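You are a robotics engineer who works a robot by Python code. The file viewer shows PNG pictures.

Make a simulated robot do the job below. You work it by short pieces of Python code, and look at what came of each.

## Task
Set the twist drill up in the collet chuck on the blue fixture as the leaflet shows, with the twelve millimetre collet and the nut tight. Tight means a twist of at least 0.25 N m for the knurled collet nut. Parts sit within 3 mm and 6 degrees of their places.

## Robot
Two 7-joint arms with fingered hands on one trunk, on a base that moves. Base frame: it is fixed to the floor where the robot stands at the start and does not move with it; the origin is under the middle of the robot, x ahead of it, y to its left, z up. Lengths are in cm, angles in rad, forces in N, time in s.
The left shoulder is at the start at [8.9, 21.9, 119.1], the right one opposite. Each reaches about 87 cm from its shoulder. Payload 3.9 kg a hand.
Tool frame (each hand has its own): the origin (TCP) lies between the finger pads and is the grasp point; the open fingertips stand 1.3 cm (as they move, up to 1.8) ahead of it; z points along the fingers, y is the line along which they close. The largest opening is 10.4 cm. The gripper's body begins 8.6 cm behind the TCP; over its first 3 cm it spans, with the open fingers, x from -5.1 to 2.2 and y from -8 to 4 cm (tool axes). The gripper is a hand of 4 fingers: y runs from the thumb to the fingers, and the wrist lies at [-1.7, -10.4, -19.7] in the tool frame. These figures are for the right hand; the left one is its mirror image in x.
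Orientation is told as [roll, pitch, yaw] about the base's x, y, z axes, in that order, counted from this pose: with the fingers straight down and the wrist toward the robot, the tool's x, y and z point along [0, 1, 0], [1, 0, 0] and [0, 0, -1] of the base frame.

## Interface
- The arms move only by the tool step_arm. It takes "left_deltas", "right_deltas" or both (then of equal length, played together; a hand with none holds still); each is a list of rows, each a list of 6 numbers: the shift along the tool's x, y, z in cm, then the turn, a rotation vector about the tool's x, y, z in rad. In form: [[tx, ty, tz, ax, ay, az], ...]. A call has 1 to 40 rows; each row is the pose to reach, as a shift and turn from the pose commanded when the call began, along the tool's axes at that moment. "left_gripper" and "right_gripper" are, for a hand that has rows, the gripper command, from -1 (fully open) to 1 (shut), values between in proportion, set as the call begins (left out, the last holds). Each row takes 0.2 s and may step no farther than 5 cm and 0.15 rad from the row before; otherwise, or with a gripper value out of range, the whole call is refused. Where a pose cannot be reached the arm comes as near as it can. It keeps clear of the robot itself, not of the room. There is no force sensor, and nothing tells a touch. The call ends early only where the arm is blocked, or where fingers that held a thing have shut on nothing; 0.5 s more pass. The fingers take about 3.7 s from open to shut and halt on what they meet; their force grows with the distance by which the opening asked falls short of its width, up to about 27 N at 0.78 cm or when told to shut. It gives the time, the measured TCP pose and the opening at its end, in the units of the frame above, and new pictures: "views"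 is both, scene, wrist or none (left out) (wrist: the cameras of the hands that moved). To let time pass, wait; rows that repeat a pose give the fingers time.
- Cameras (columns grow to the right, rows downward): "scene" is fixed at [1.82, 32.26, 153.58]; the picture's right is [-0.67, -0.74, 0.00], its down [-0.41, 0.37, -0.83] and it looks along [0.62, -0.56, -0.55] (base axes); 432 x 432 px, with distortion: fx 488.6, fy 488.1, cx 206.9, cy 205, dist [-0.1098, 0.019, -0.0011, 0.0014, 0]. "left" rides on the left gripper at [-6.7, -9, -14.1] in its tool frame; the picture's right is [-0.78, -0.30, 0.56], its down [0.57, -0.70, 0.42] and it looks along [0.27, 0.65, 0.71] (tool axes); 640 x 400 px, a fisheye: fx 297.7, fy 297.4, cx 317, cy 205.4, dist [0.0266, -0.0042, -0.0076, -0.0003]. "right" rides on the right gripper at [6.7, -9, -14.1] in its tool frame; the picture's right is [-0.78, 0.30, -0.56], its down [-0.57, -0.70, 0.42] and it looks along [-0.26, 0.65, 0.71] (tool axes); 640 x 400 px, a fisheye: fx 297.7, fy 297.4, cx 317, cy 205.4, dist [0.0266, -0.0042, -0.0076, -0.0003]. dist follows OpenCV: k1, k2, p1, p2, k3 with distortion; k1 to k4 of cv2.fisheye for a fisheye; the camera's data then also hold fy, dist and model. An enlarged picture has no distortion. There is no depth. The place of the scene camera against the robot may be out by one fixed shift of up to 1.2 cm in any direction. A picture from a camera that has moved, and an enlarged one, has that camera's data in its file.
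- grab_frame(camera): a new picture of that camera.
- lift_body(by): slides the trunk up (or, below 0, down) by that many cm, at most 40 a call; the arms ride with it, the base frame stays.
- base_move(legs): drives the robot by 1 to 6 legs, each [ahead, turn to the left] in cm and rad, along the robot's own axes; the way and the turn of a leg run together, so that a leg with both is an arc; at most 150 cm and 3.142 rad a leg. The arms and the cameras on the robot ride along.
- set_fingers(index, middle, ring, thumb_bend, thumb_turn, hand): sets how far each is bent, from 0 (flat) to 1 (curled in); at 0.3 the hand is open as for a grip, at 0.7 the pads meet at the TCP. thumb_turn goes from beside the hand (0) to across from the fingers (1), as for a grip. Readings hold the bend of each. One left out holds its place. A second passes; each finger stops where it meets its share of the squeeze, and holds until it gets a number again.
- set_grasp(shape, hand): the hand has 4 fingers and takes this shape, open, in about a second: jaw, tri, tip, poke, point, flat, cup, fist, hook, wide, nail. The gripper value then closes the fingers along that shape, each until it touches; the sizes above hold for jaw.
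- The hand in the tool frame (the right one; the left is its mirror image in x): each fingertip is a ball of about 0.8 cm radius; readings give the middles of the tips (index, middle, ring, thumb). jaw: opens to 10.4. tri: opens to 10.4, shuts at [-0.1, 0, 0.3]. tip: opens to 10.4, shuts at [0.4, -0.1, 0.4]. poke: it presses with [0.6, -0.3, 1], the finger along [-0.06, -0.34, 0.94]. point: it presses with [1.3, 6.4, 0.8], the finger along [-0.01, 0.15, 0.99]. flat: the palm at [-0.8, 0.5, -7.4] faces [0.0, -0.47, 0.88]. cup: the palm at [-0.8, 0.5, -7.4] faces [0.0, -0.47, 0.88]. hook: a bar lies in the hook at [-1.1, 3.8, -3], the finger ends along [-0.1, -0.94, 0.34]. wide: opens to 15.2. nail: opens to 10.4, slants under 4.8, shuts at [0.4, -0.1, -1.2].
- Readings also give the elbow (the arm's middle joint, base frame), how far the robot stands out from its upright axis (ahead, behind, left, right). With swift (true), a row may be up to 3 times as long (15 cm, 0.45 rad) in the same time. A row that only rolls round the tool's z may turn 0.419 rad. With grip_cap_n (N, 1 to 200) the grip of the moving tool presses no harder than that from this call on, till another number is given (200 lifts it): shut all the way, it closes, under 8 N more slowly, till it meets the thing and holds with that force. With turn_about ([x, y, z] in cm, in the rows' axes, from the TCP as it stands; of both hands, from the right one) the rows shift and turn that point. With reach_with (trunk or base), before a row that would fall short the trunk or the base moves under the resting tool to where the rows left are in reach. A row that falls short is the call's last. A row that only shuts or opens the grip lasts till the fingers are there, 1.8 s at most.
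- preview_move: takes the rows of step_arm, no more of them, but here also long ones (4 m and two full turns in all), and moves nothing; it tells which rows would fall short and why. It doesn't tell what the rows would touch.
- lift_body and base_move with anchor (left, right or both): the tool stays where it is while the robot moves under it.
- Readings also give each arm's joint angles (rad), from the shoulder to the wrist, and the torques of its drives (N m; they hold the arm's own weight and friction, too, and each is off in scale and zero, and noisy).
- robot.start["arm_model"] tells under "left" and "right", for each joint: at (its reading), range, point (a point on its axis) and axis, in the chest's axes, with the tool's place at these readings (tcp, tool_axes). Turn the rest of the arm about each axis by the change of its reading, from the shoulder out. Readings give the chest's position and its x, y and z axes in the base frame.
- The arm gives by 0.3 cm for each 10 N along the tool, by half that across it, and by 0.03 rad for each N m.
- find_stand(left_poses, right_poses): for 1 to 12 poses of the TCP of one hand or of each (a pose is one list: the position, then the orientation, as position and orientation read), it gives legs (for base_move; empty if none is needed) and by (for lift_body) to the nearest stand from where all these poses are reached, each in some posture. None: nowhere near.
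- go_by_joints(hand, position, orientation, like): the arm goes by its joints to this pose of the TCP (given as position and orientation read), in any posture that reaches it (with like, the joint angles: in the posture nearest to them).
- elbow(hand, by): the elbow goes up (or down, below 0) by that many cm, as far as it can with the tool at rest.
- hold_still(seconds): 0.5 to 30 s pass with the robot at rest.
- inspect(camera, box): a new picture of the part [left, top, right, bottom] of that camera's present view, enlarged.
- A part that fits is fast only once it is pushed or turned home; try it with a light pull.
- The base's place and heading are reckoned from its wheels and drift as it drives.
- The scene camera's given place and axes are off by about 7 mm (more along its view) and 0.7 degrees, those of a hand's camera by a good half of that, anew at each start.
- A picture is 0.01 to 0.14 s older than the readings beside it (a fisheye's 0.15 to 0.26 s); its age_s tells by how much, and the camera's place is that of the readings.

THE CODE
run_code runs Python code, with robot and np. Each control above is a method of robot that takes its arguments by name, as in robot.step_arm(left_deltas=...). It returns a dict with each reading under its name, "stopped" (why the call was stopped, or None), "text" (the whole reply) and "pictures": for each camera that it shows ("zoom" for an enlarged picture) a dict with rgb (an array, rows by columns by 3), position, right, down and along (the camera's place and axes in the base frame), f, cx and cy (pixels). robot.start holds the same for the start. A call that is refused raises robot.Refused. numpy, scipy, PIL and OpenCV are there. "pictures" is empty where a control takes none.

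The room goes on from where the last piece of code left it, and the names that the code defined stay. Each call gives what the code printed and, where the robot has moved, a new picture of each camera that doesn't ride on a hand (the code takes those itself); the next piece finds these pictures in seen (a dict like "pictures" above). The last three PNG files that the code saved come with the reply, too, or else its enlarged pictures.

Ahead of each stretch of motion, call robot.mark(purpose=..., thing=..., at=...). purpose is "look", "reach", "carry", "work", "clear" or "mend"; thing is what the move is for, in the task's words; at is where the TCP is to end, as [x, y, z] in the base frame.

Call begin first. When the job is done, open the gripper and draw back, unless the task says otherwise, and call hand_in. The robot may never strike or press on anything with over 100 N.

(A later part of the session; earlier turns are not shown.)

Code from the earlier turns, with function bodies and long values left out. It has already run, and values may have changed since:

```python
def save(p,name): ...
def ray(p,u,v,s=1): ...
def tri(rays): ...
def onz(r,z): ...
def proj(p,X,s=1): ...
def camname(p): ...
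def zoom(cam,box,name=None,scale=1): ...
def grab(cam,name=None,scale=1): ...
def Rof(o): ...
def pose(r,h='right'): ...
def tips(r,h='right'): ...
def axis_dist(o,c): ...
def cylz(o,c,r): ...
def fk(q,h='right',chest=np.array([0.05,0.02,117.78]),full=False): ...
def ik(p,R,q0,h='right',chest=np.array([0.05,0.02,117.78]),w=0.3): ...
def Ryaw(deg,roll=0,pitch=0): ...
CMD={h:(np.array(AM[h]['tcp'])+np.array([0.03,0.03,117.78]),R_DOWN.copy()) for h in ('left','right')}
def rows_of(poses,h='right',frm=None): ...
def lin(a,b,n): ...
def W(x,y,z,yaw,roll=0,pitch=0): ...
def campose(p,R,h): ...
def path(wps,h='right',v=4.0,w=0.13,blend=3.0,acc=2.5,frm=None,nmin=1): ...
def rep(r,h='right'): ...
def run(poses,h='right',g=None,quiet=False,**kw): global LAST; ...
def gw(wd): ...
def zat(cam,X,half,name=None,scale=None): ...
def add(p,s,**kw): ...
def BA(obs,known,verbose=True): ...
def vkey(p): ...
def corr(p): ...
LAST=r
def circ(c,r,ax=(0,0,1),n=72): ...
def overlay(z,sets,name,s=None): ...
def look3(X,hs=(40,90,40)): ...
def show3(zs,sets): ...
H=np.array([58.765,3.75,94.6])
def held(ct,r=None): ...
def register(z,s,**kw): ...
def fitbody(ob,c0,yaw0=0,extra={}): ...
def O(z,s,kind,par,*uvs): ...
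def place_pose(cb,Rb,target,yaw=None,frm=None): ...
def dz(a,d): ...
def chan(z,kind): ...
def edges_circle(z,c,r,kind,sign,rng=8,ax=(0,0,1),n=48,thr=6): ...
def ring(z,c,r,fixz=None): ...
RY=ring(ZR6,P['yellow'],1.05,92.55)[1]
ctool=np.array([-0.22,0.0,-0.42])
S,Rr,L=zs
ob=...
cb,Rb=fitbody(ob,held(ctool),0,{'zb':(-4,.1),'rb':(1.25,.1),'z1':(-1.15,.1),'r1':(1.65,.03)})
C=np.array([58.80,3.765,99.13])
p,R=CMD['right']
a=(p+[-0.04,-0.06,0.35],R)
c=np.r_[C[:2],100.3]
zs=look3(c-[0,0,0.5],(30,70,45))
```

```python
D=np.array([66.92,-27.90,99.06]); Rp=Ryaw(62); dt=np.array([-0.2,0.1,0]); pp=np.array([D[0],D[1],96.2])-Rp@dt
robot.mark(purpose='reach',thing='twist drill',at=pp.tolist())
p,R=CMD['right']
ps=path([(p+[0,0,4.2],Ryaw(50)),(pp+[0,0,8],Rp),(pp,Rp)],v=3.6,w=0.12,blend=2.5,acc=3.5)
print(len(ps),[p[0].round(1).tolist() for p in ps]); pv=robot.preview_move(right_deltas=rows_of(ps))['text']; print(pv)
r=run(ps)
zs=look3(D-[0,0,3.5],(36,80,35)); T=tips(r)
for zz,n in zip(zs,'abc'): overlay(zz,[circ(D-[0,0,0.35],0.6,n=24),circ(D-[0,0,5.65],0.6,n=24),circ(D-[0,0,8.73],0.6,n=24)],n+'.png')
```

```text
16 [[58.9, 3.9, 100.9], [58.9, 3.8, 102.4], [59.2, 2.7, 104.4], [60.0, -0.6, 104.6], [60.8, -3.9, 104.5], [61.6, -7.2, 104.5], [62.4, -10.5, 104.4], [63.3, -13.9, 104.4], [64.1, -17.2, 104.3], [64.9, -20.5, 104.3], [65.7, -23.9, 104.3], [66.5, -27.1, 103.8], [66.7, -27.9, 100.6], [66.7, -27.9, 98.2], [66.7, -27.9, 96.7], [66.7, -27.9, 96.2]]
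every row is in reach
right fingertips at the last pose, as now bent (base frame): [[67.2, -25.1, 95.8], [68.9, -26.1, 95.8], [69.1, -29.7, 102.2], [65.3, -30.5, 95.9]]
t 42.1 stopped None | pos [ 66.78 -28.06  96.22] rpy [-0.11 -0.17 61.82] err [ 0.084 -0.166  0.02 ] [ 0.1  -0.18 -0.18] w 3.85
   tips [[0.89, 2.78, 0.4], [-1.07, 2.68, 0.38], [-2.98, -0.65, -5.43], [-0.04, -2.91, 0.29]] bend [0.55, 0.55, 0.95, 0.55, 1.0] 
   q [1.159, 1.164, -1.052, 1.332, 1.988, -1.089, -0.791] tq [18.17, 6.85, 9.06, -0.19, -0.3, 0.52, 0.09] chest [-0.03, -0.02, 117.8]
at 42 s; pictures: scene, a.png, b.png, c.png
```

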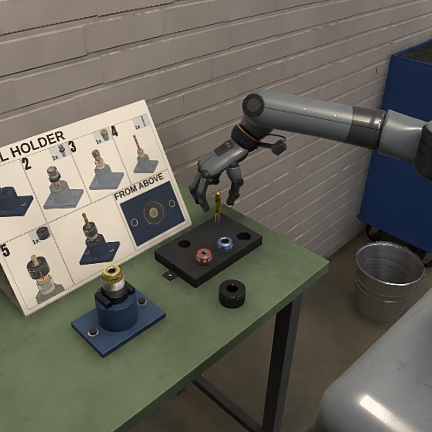

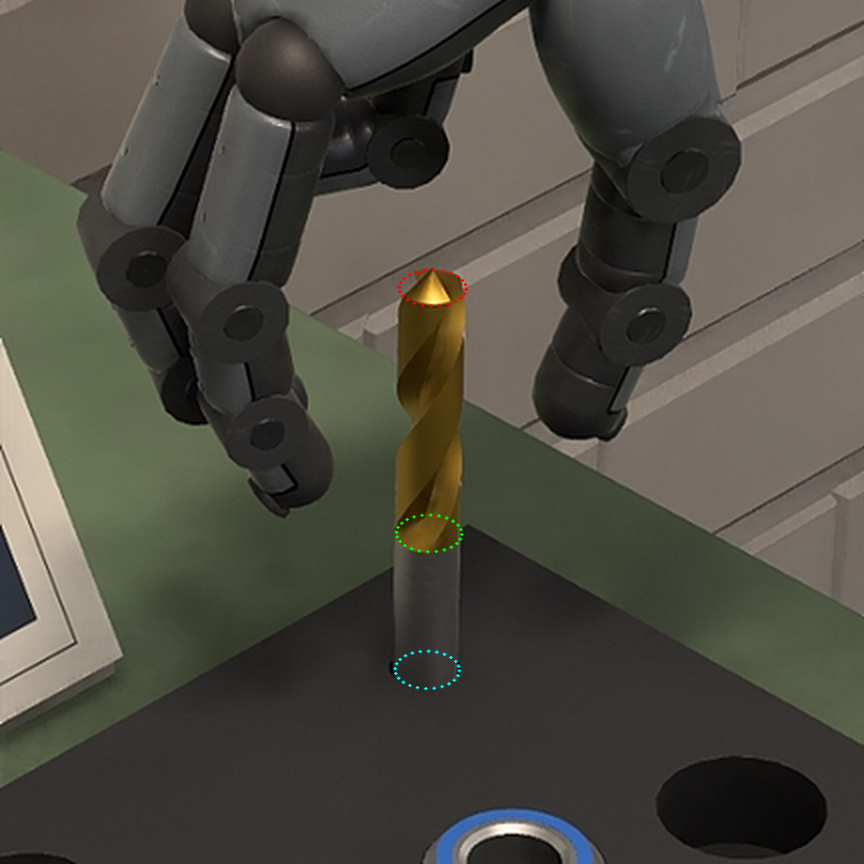

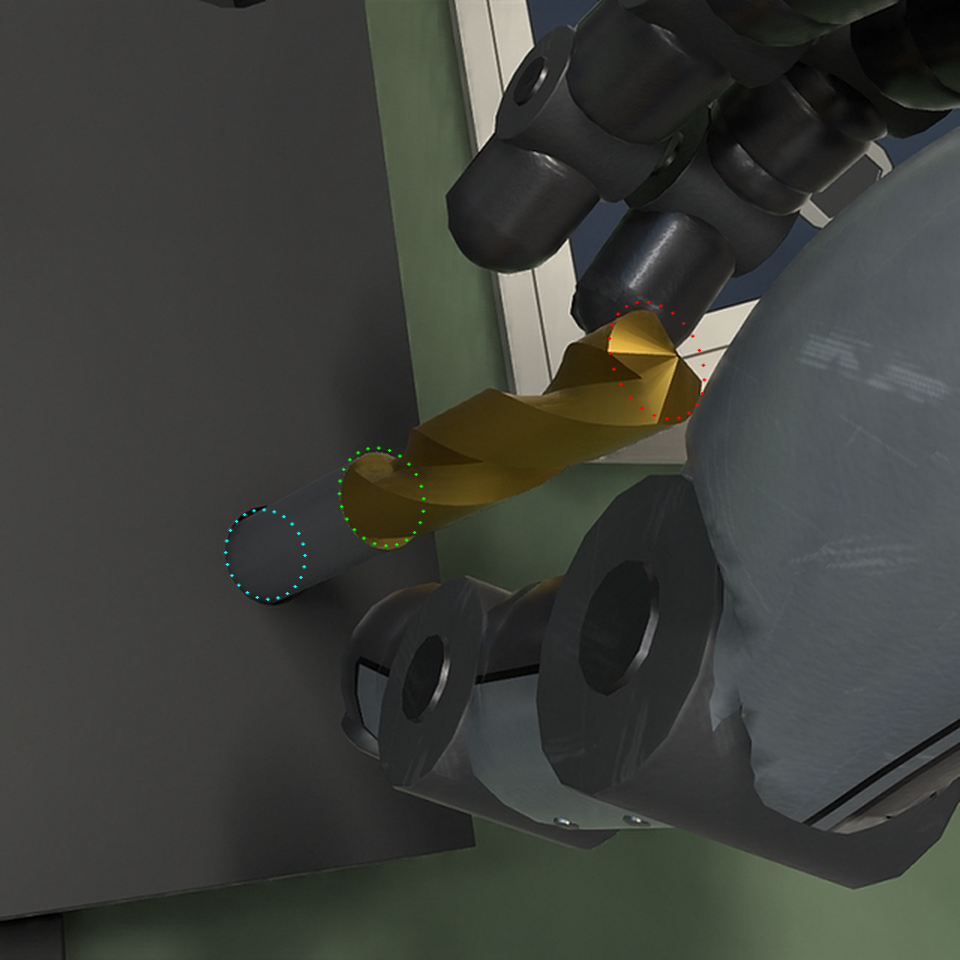

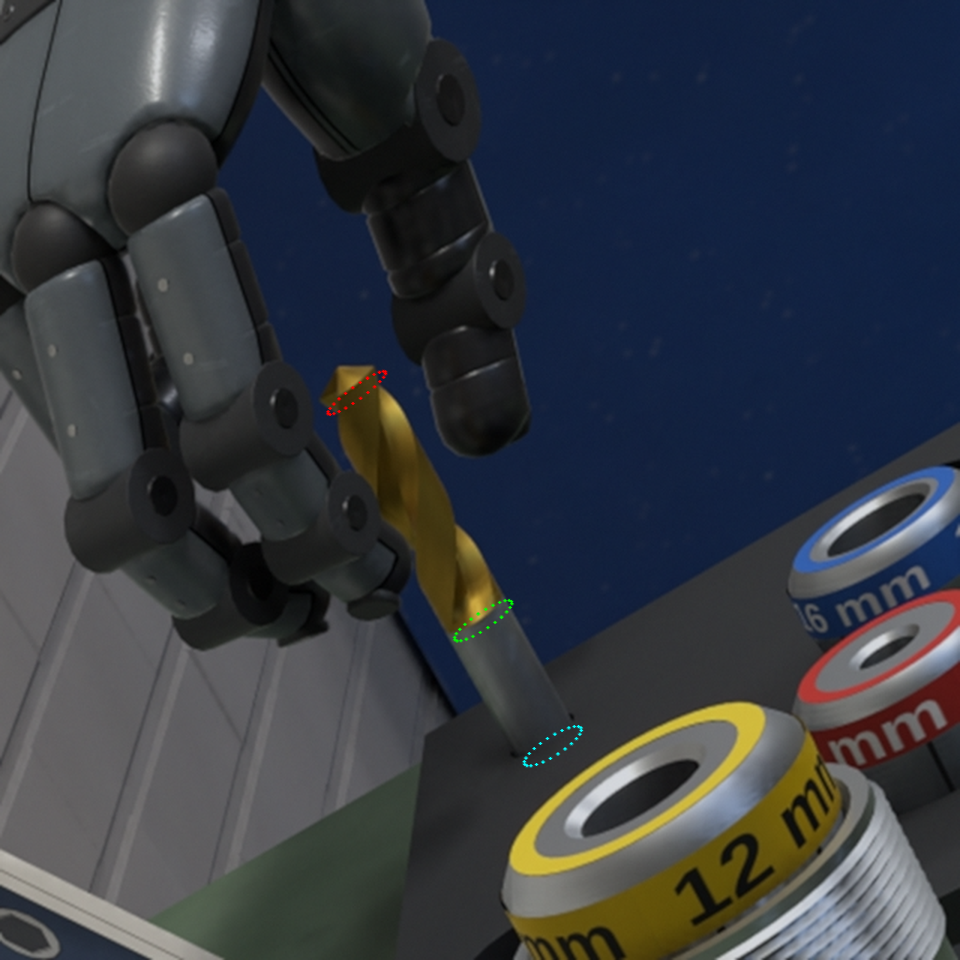

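```python
p,R=CMD['right']; g=(p+R@[0.08,0.05,0],R)
r=run([g]*8,g=1,grip_cap_n=10)
zs=look3(D-[0,0,3.5],(36,80,35))
for zz,n in zip(zs,'abc'): overlay(zz,[circ(D-[0,0,0.35],0.6,n=24),circ(D-[0,0,5.65],0.6,n=24),circ(D-[0,0,8.73],0.6,n=24)],n+'.png')
```

```text
t 45.3 stopped None | pos [ 66.59 -27.99  96.29] rpy [ 0.   -0.17 61.82] err [-0.059 -0.177  0.09 ] [ 0.15 -0.08 -0.18] w 0.2
   tips [[0.72, 0.3, 0.37], [-1.11, 1.06, 0.35], [-3.04, -0.49, -6.45], [-0.07, -1.01, 0.22]] bend [0.71, 0.69, 1.0, 0.68, 1.0] 
   q [1.159, 1.166, -1.052, 1.339, 1.986, -1.087, -0.785] tq [18.57, 7.17, 9.01, -0.22, -0.26, 0.49, 0.02] chest [-0.03, -0.02, 117.8]
at 45 s; pictures: scene, a.png, b.png, c.png
```

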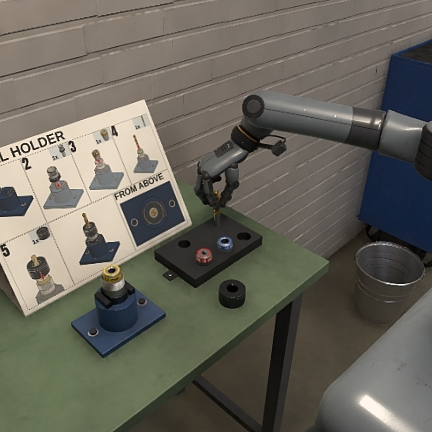

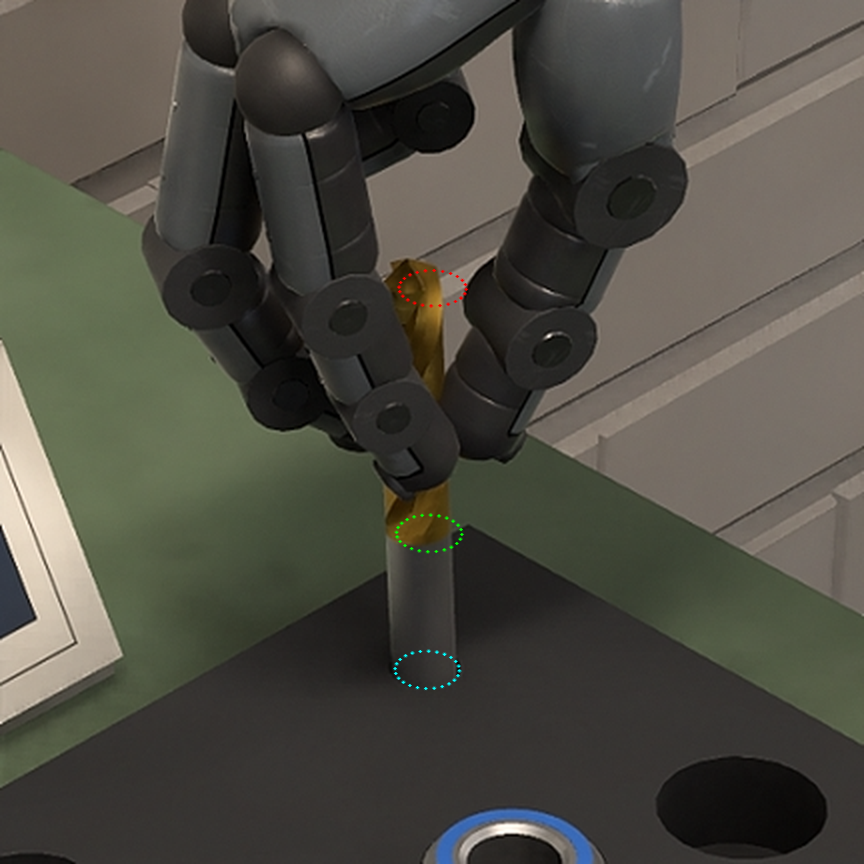

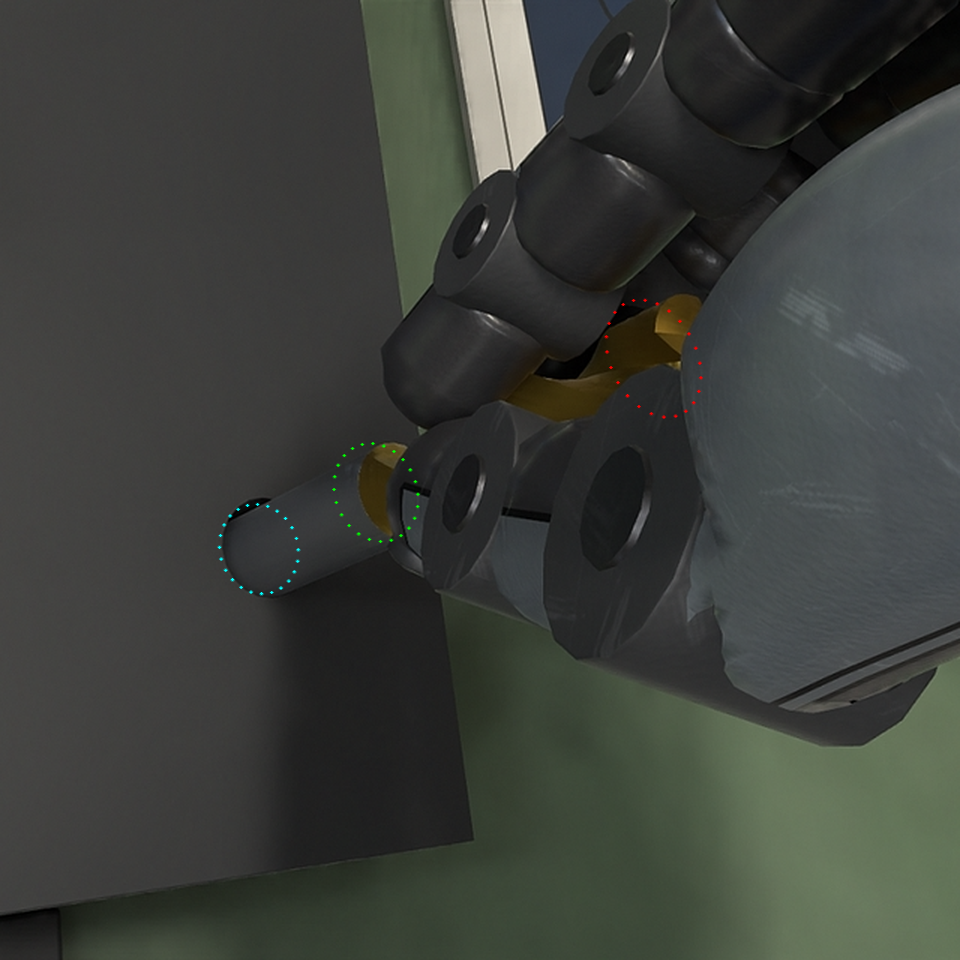

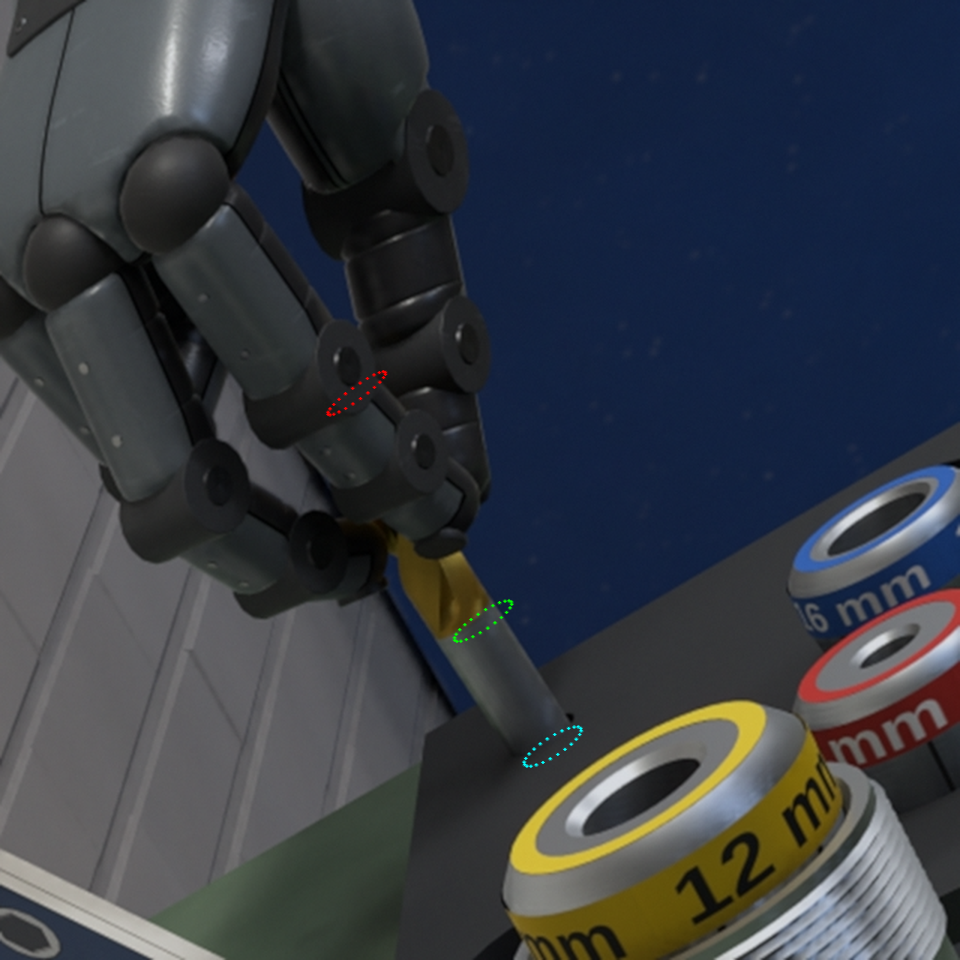

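```python
zs=(zat('scene',D-[0,0,5],34,'a.png',3),zat('right',D-[0,0,5],60,'b.png',2),zat('left',D-[2,0,6],32,'c.png',2))
```

```text
at 45 s; pictures: a.png, b.png, c.png
```

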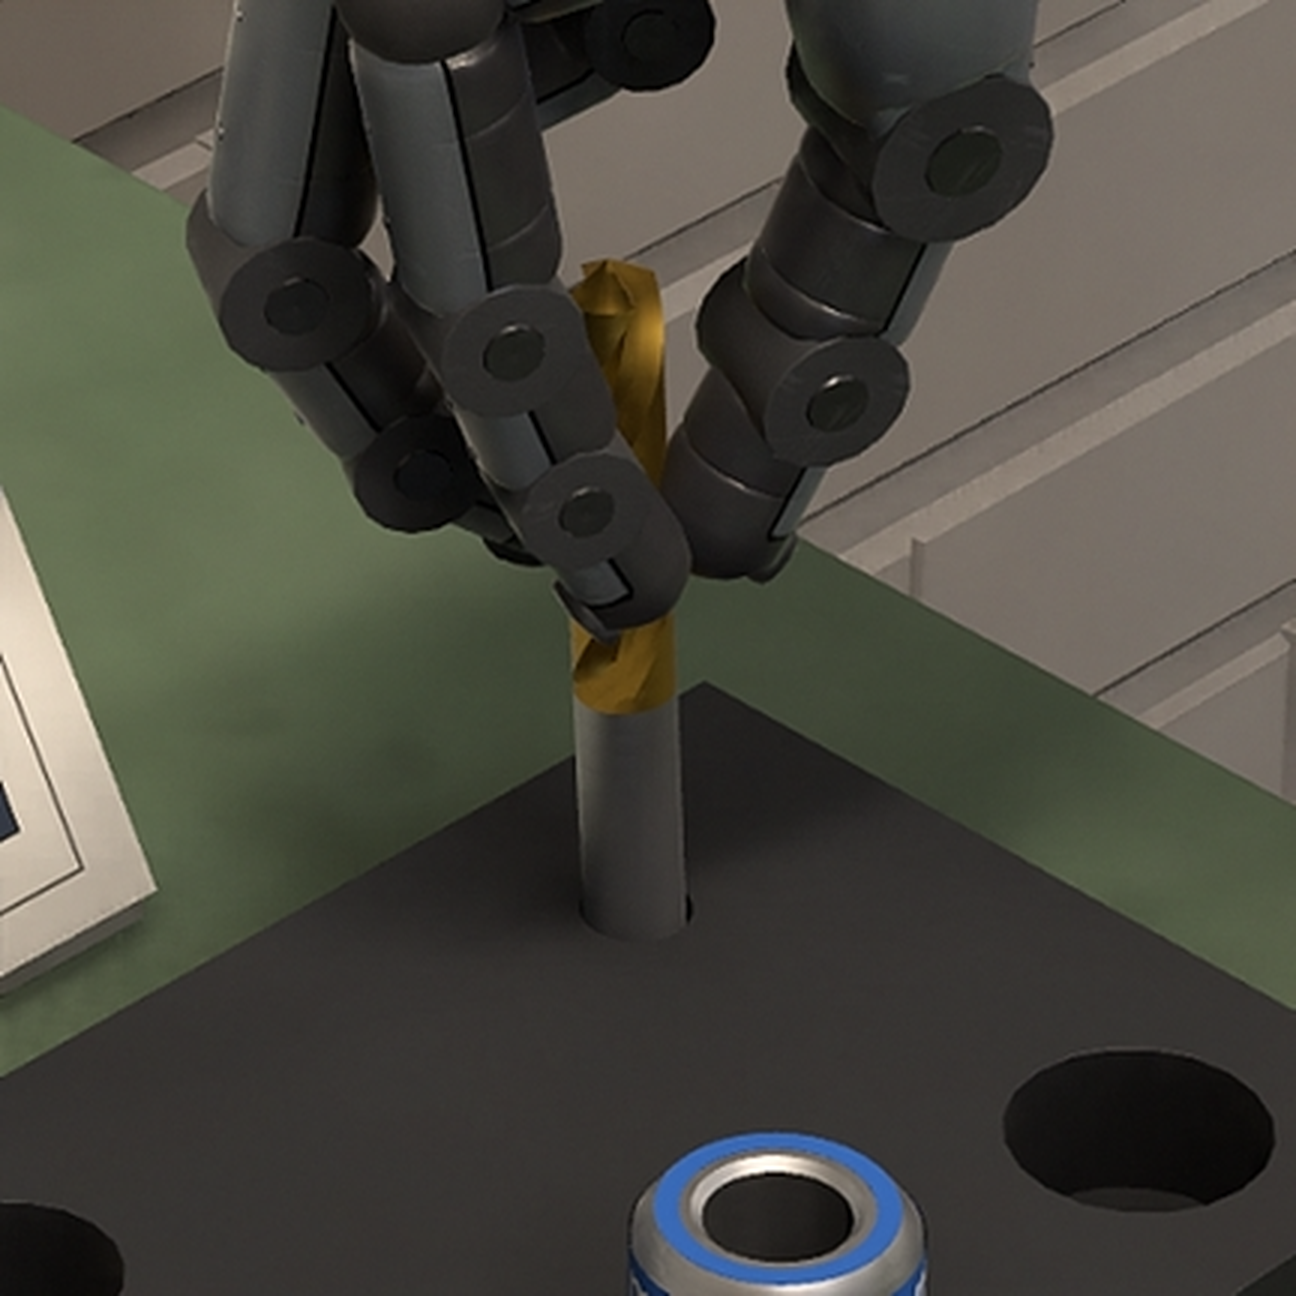

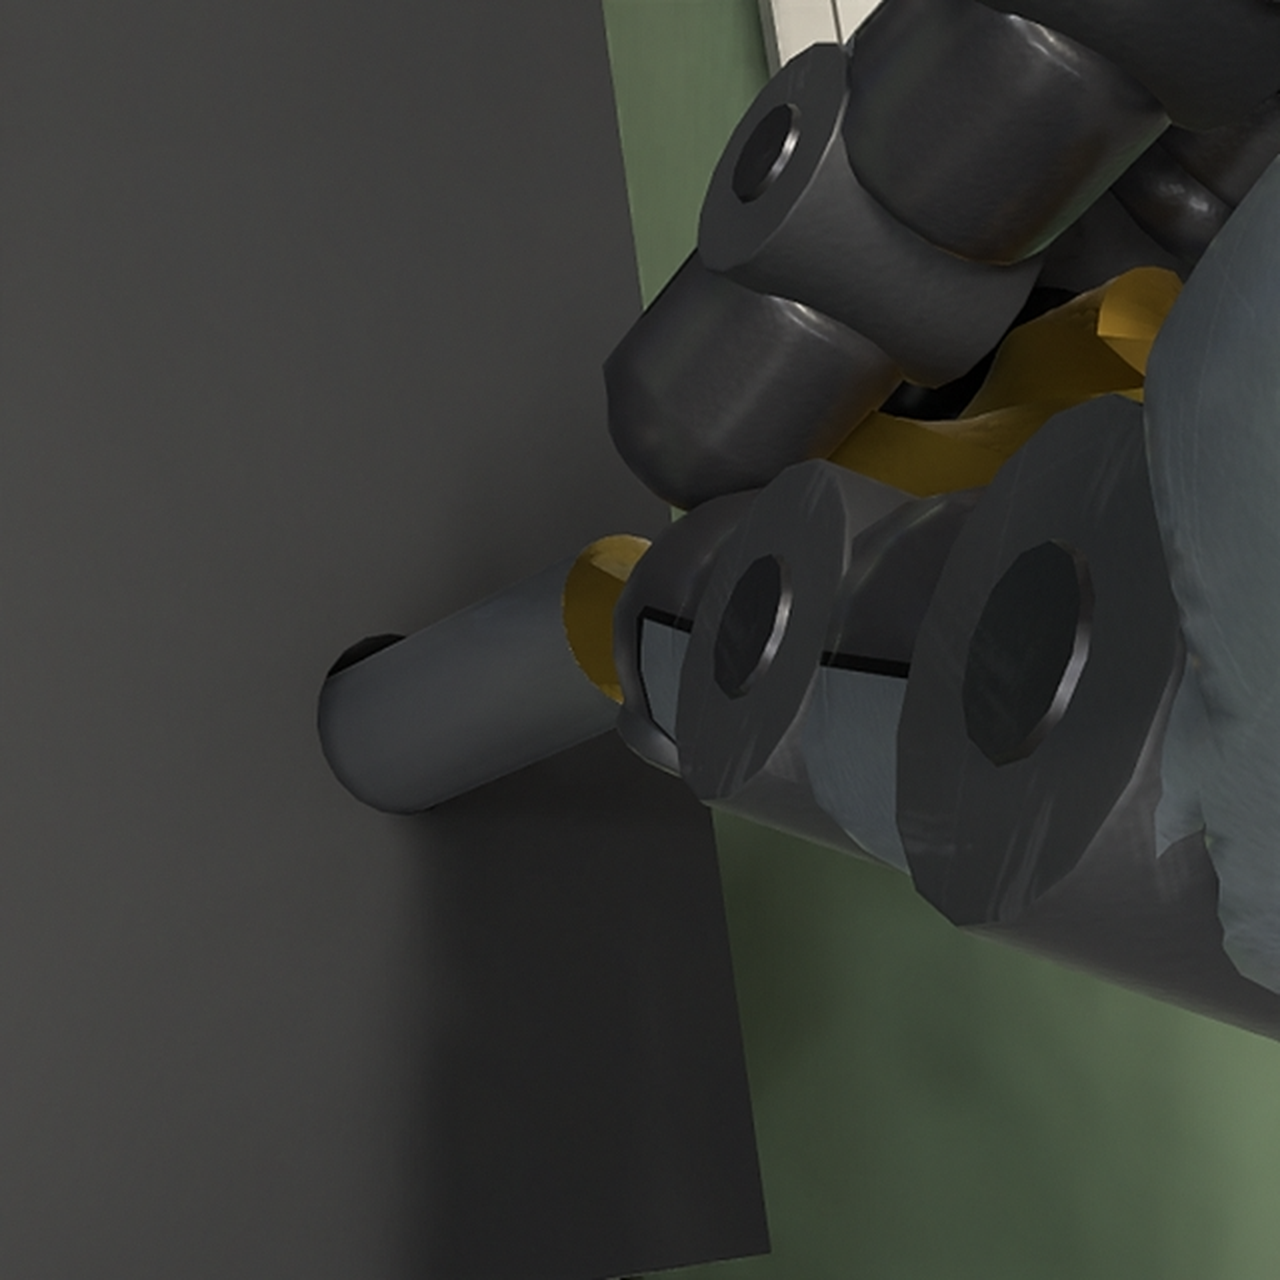

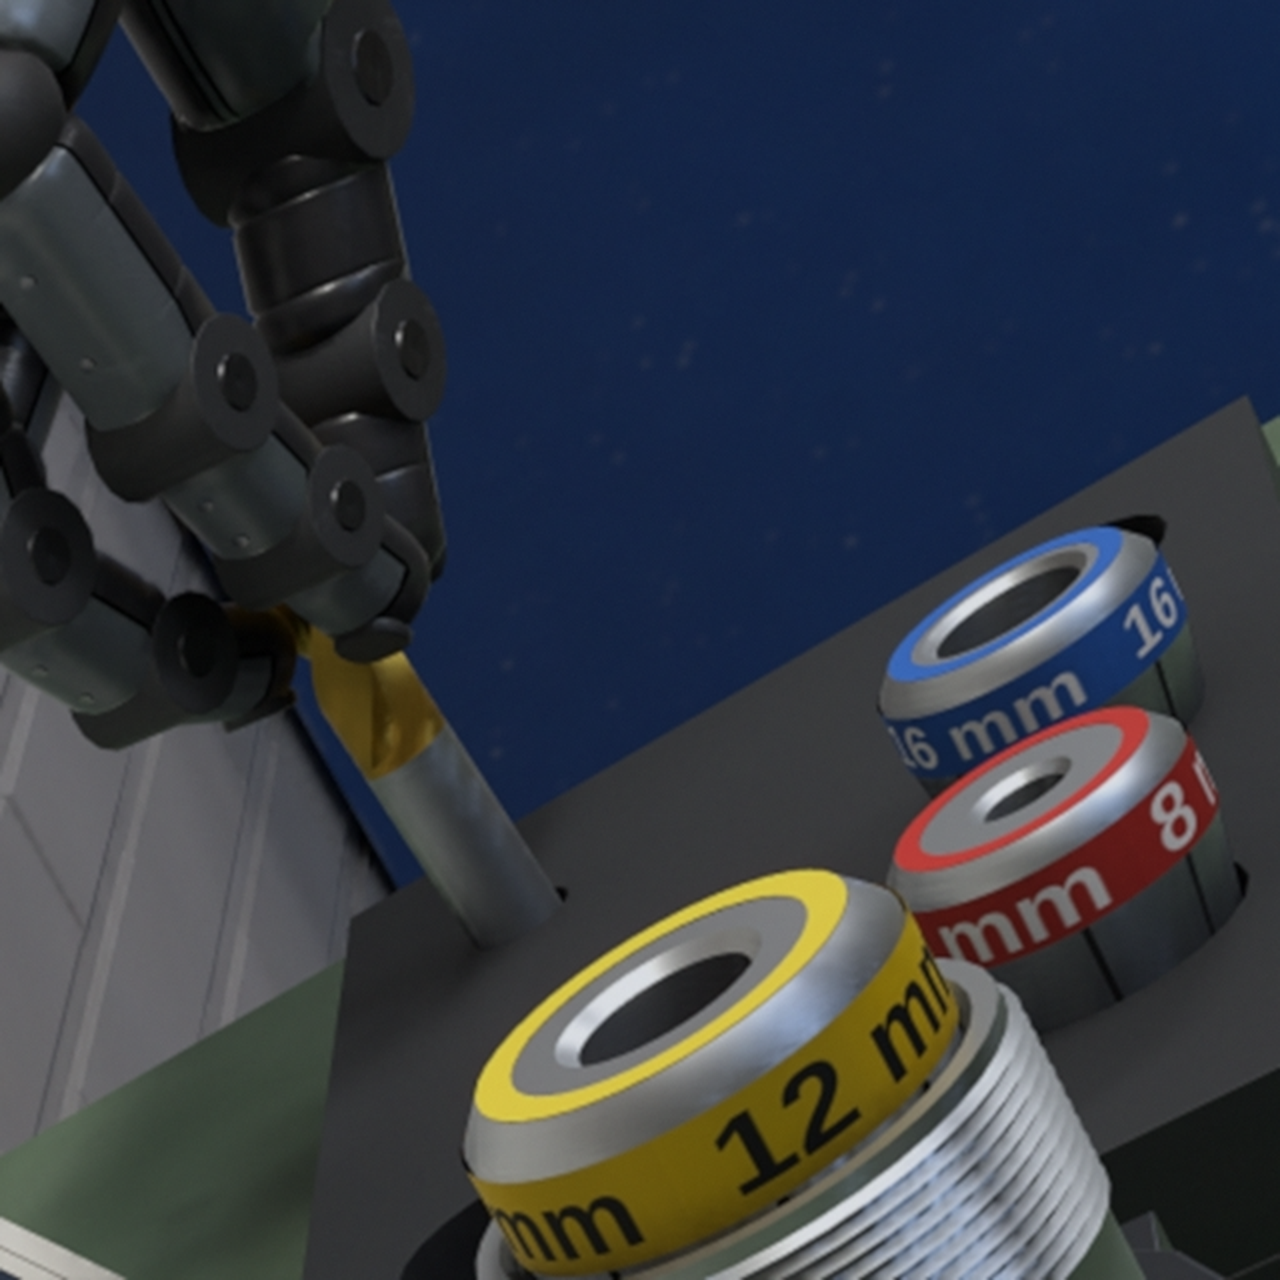

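```python
S,Rr,L=zs
register(L,2,trayNR=(1247,396),trayFR=(352,912),red=(1022,788),blue=(1004,605))
ob=O(S,3,'pt',(0,0,0),(607,259))+O(S,3,'sil',0.6,(573,700),(583,900),(677,690),(687,900),(663,330))+O(S,3,'circ',('zf',0.6),(625,714))
ob+=O(L,2,'sil',0.6,(369,778),(470,935),(443,720),(556,890))+O(L,2,'circ',('zf',0.6),(410,760))
ob+=O(Rr,2,'sil',0.6,(405,638),(340,673),(445,802),(610,731),(1110,282))+O(Rr,2,'circ',('zf',0.6),(563,605))
cb,Rb=fitbody(ob,D,0,{'zf':(-5.65,0.1)})
p,R=pose(LAST); print('at hole',cb+Rb@[0,0,-8.7],'in tool',R.T@(cb+Rb@[0,0,-3.1]-p),R.T@Rb[:,2])
```

```text
reg ('left', 51.23, 36.78, 113.08) [-0.033  0.015  0.121] [-5.194  5.242 -3.081] res [ 0.8 -0.2  2.  -0.1  1.9 -0.  -4.5  0.3]
c [ 67.494 -27.802  99.082] [0.017 0.013 0.021] tilt x,y,yaw deg [-0.95   2.94  -0.032] [ 0.108  0.137 57.02 ] {'zf': -5.72} 
res [-0.2  0.1 -0.4  0.4 -0.1  0.2  1.5  0.4 -0.3 -0.1 -0.5 -4.4 -0.2  2.2  0.6 -0.3 -0.1 -0.6  0.3 -3.7 -0.7]
at hole [ 67.048 -27.946  90.395] in tool [-0.592  0.472  0.305] [-0.037  0.042 -0.998]
at 45 s; pictures: none, as the robot has not moved
```

```python
robot.mark(purpose='carry',thing='twist drill',at=[58.3,3.7,104.2])
a=place_pose(cb,Rb,[66.97,-27.92,99.2]); print(a[0],CMD['right'][0])
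r=run(lin(CMD['right'],a,2)+[dz(a,d) for d in (0.35,0.75,1.1)])
c=np.array([66.95,-27.92,100.3])
zs=look3(D-[0,0,3.5],(36,80,35))
for zz,n in zip(zs,'abc'): overlay(zz,[circ(c-[0,0,0.35],0.6,n=24),circ(c-[0,0,5.7],0.6,n=24),circ(D-[0,0,8.73],0.6,n=24)],n+'.png')
```

```text
[ 66.274 -27.883  96.279] [ 66.649 -27.813  96.2  ]
t 46.8 stopped None | pos [ 66.23 -27.92  97.43] rpy [-1.83 -2.12 61.82] err [-0.044 -0.037  0.051] [ 0.06  0.33 -0.21] w 0.22
   tips [[0.72, 0.3, 0.37], [-1.11, 1.06, 0.35], [-3.04, -0.49, -6.45], [-0.07, -1.01, 0.22]] bend [0.71, 0.69, 1.0, 0.68, 1.0] 
   q [1.152, 1.227, -1.054, 1.415, 2.009, -1.035, -0.784] tq [18.75, 6.21, 9.36, -0.67, -0.28, 0.45, 0.06] chest [0.09, 0.12, 117.77]
at 47 s; pictures: scene, a.png, b.png, c.png
```

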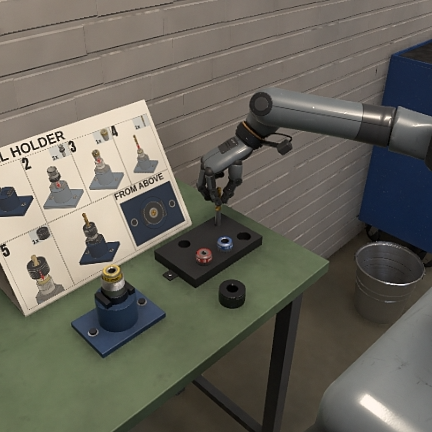

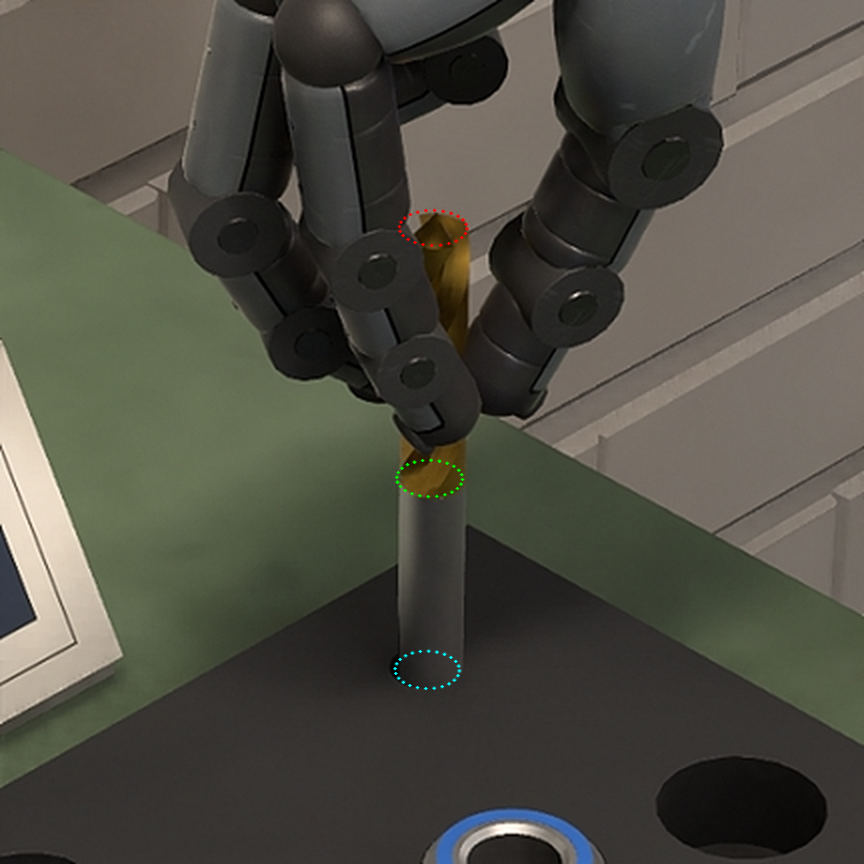

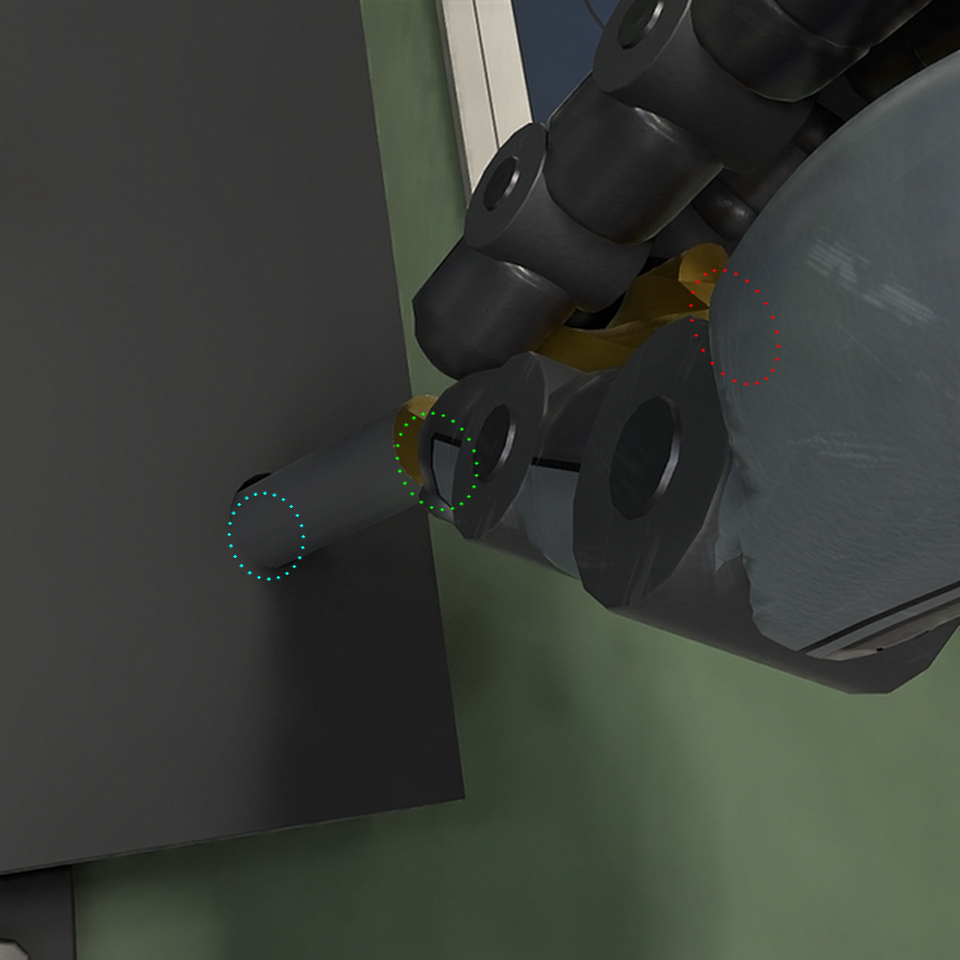

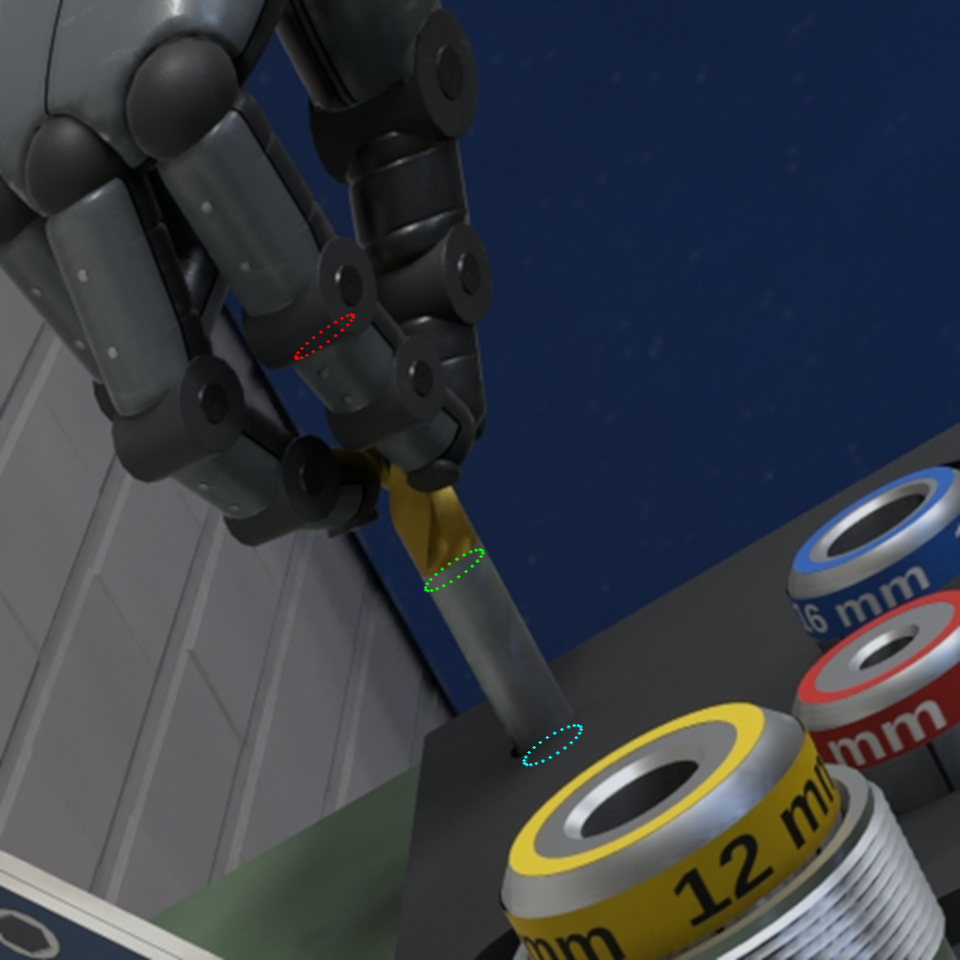

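```python
p,R=CMD['right']; off=p-np.array([66.93,-27.97,100.3])
pp=np.array([C[0]+0.15,C[1],111.75])+off
ps=path([(p+[0,0,6.5],R),(pp+[1.2,-4.5,1.8],R),(pp+[0,0,1.5],R),(pp,R)],v=3.0,blend=2.0,acc=4)
print(len(ps),[p[0].round(1).tolist() for p in ps]); print(robot.preview_move(right_deltas=rows_of(ps))['text'])
r=run(ps)
zs=(zat('scene',[58.8,3.8,104.5],42,'a.png',3),zat('right',[58.8,3.8,101.5],70,'b.png',2),zat('left',[58.8,3.8,101],55,'c.png',2))
```

```text
18 [[66.3, -27.9, 97.7], [66.3, -27.9, 98.8], [66.3, -27.9, 100.6], [66.2, -27.6, 103.1], [65.6, -25.3, 104.5], [65.0, -22.6, 105.2], [64.3, -19.9, 105.9], [63.6, -17.2, 106.5], [62.9, -14.5, 107.2], [62.3, -11.8, 107.9], [61.6, -9.1, 108.5], [60.9, -6.4, 109.2], [60.2, -3.6, 109.9], [59.6, -0.9, 110.5], [58.9, 1.5, 110.5], [58.5, 3.2, 110.0], [58.3, 3.7, 109.2], [58.3, 3.9, 108.8]]
every row is in reach
right fingertips at the last pose, as now bent (base frame): [[57.8, 4.5, 108.4], [59.7, 4.2, 108.5], [60.4, 1.9, 115.3], [57.8, 3.0, 108.6]]
t 50.8 stopped None | pos [ 58.08   3.85 108.91] rpy [-1.95 -2.52 62.28] err [-0.214 -0.002  0.081] [0.36 0.04 0.25] w 0.19
   tips [[0.72, 0.3, 0.37], [-1.11, 1.06, 0.35], [-3.04, -0.49, -6.45], [-0.07, -1.01, 0.22]] bend [0.71, 0.69, 1.0, 0.68, 1.0] 
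   q [1.539, 0.925, -1.19, 1.833, 1.597, -0.97, 0.18] tq [17.19, 4.45, 9.85, -1.63, -1.03, 0.84, 0.09] chest [0.03, 0.02, 117.75]
at 51 s; pictures: scene, a.png, b.png, c.png
```

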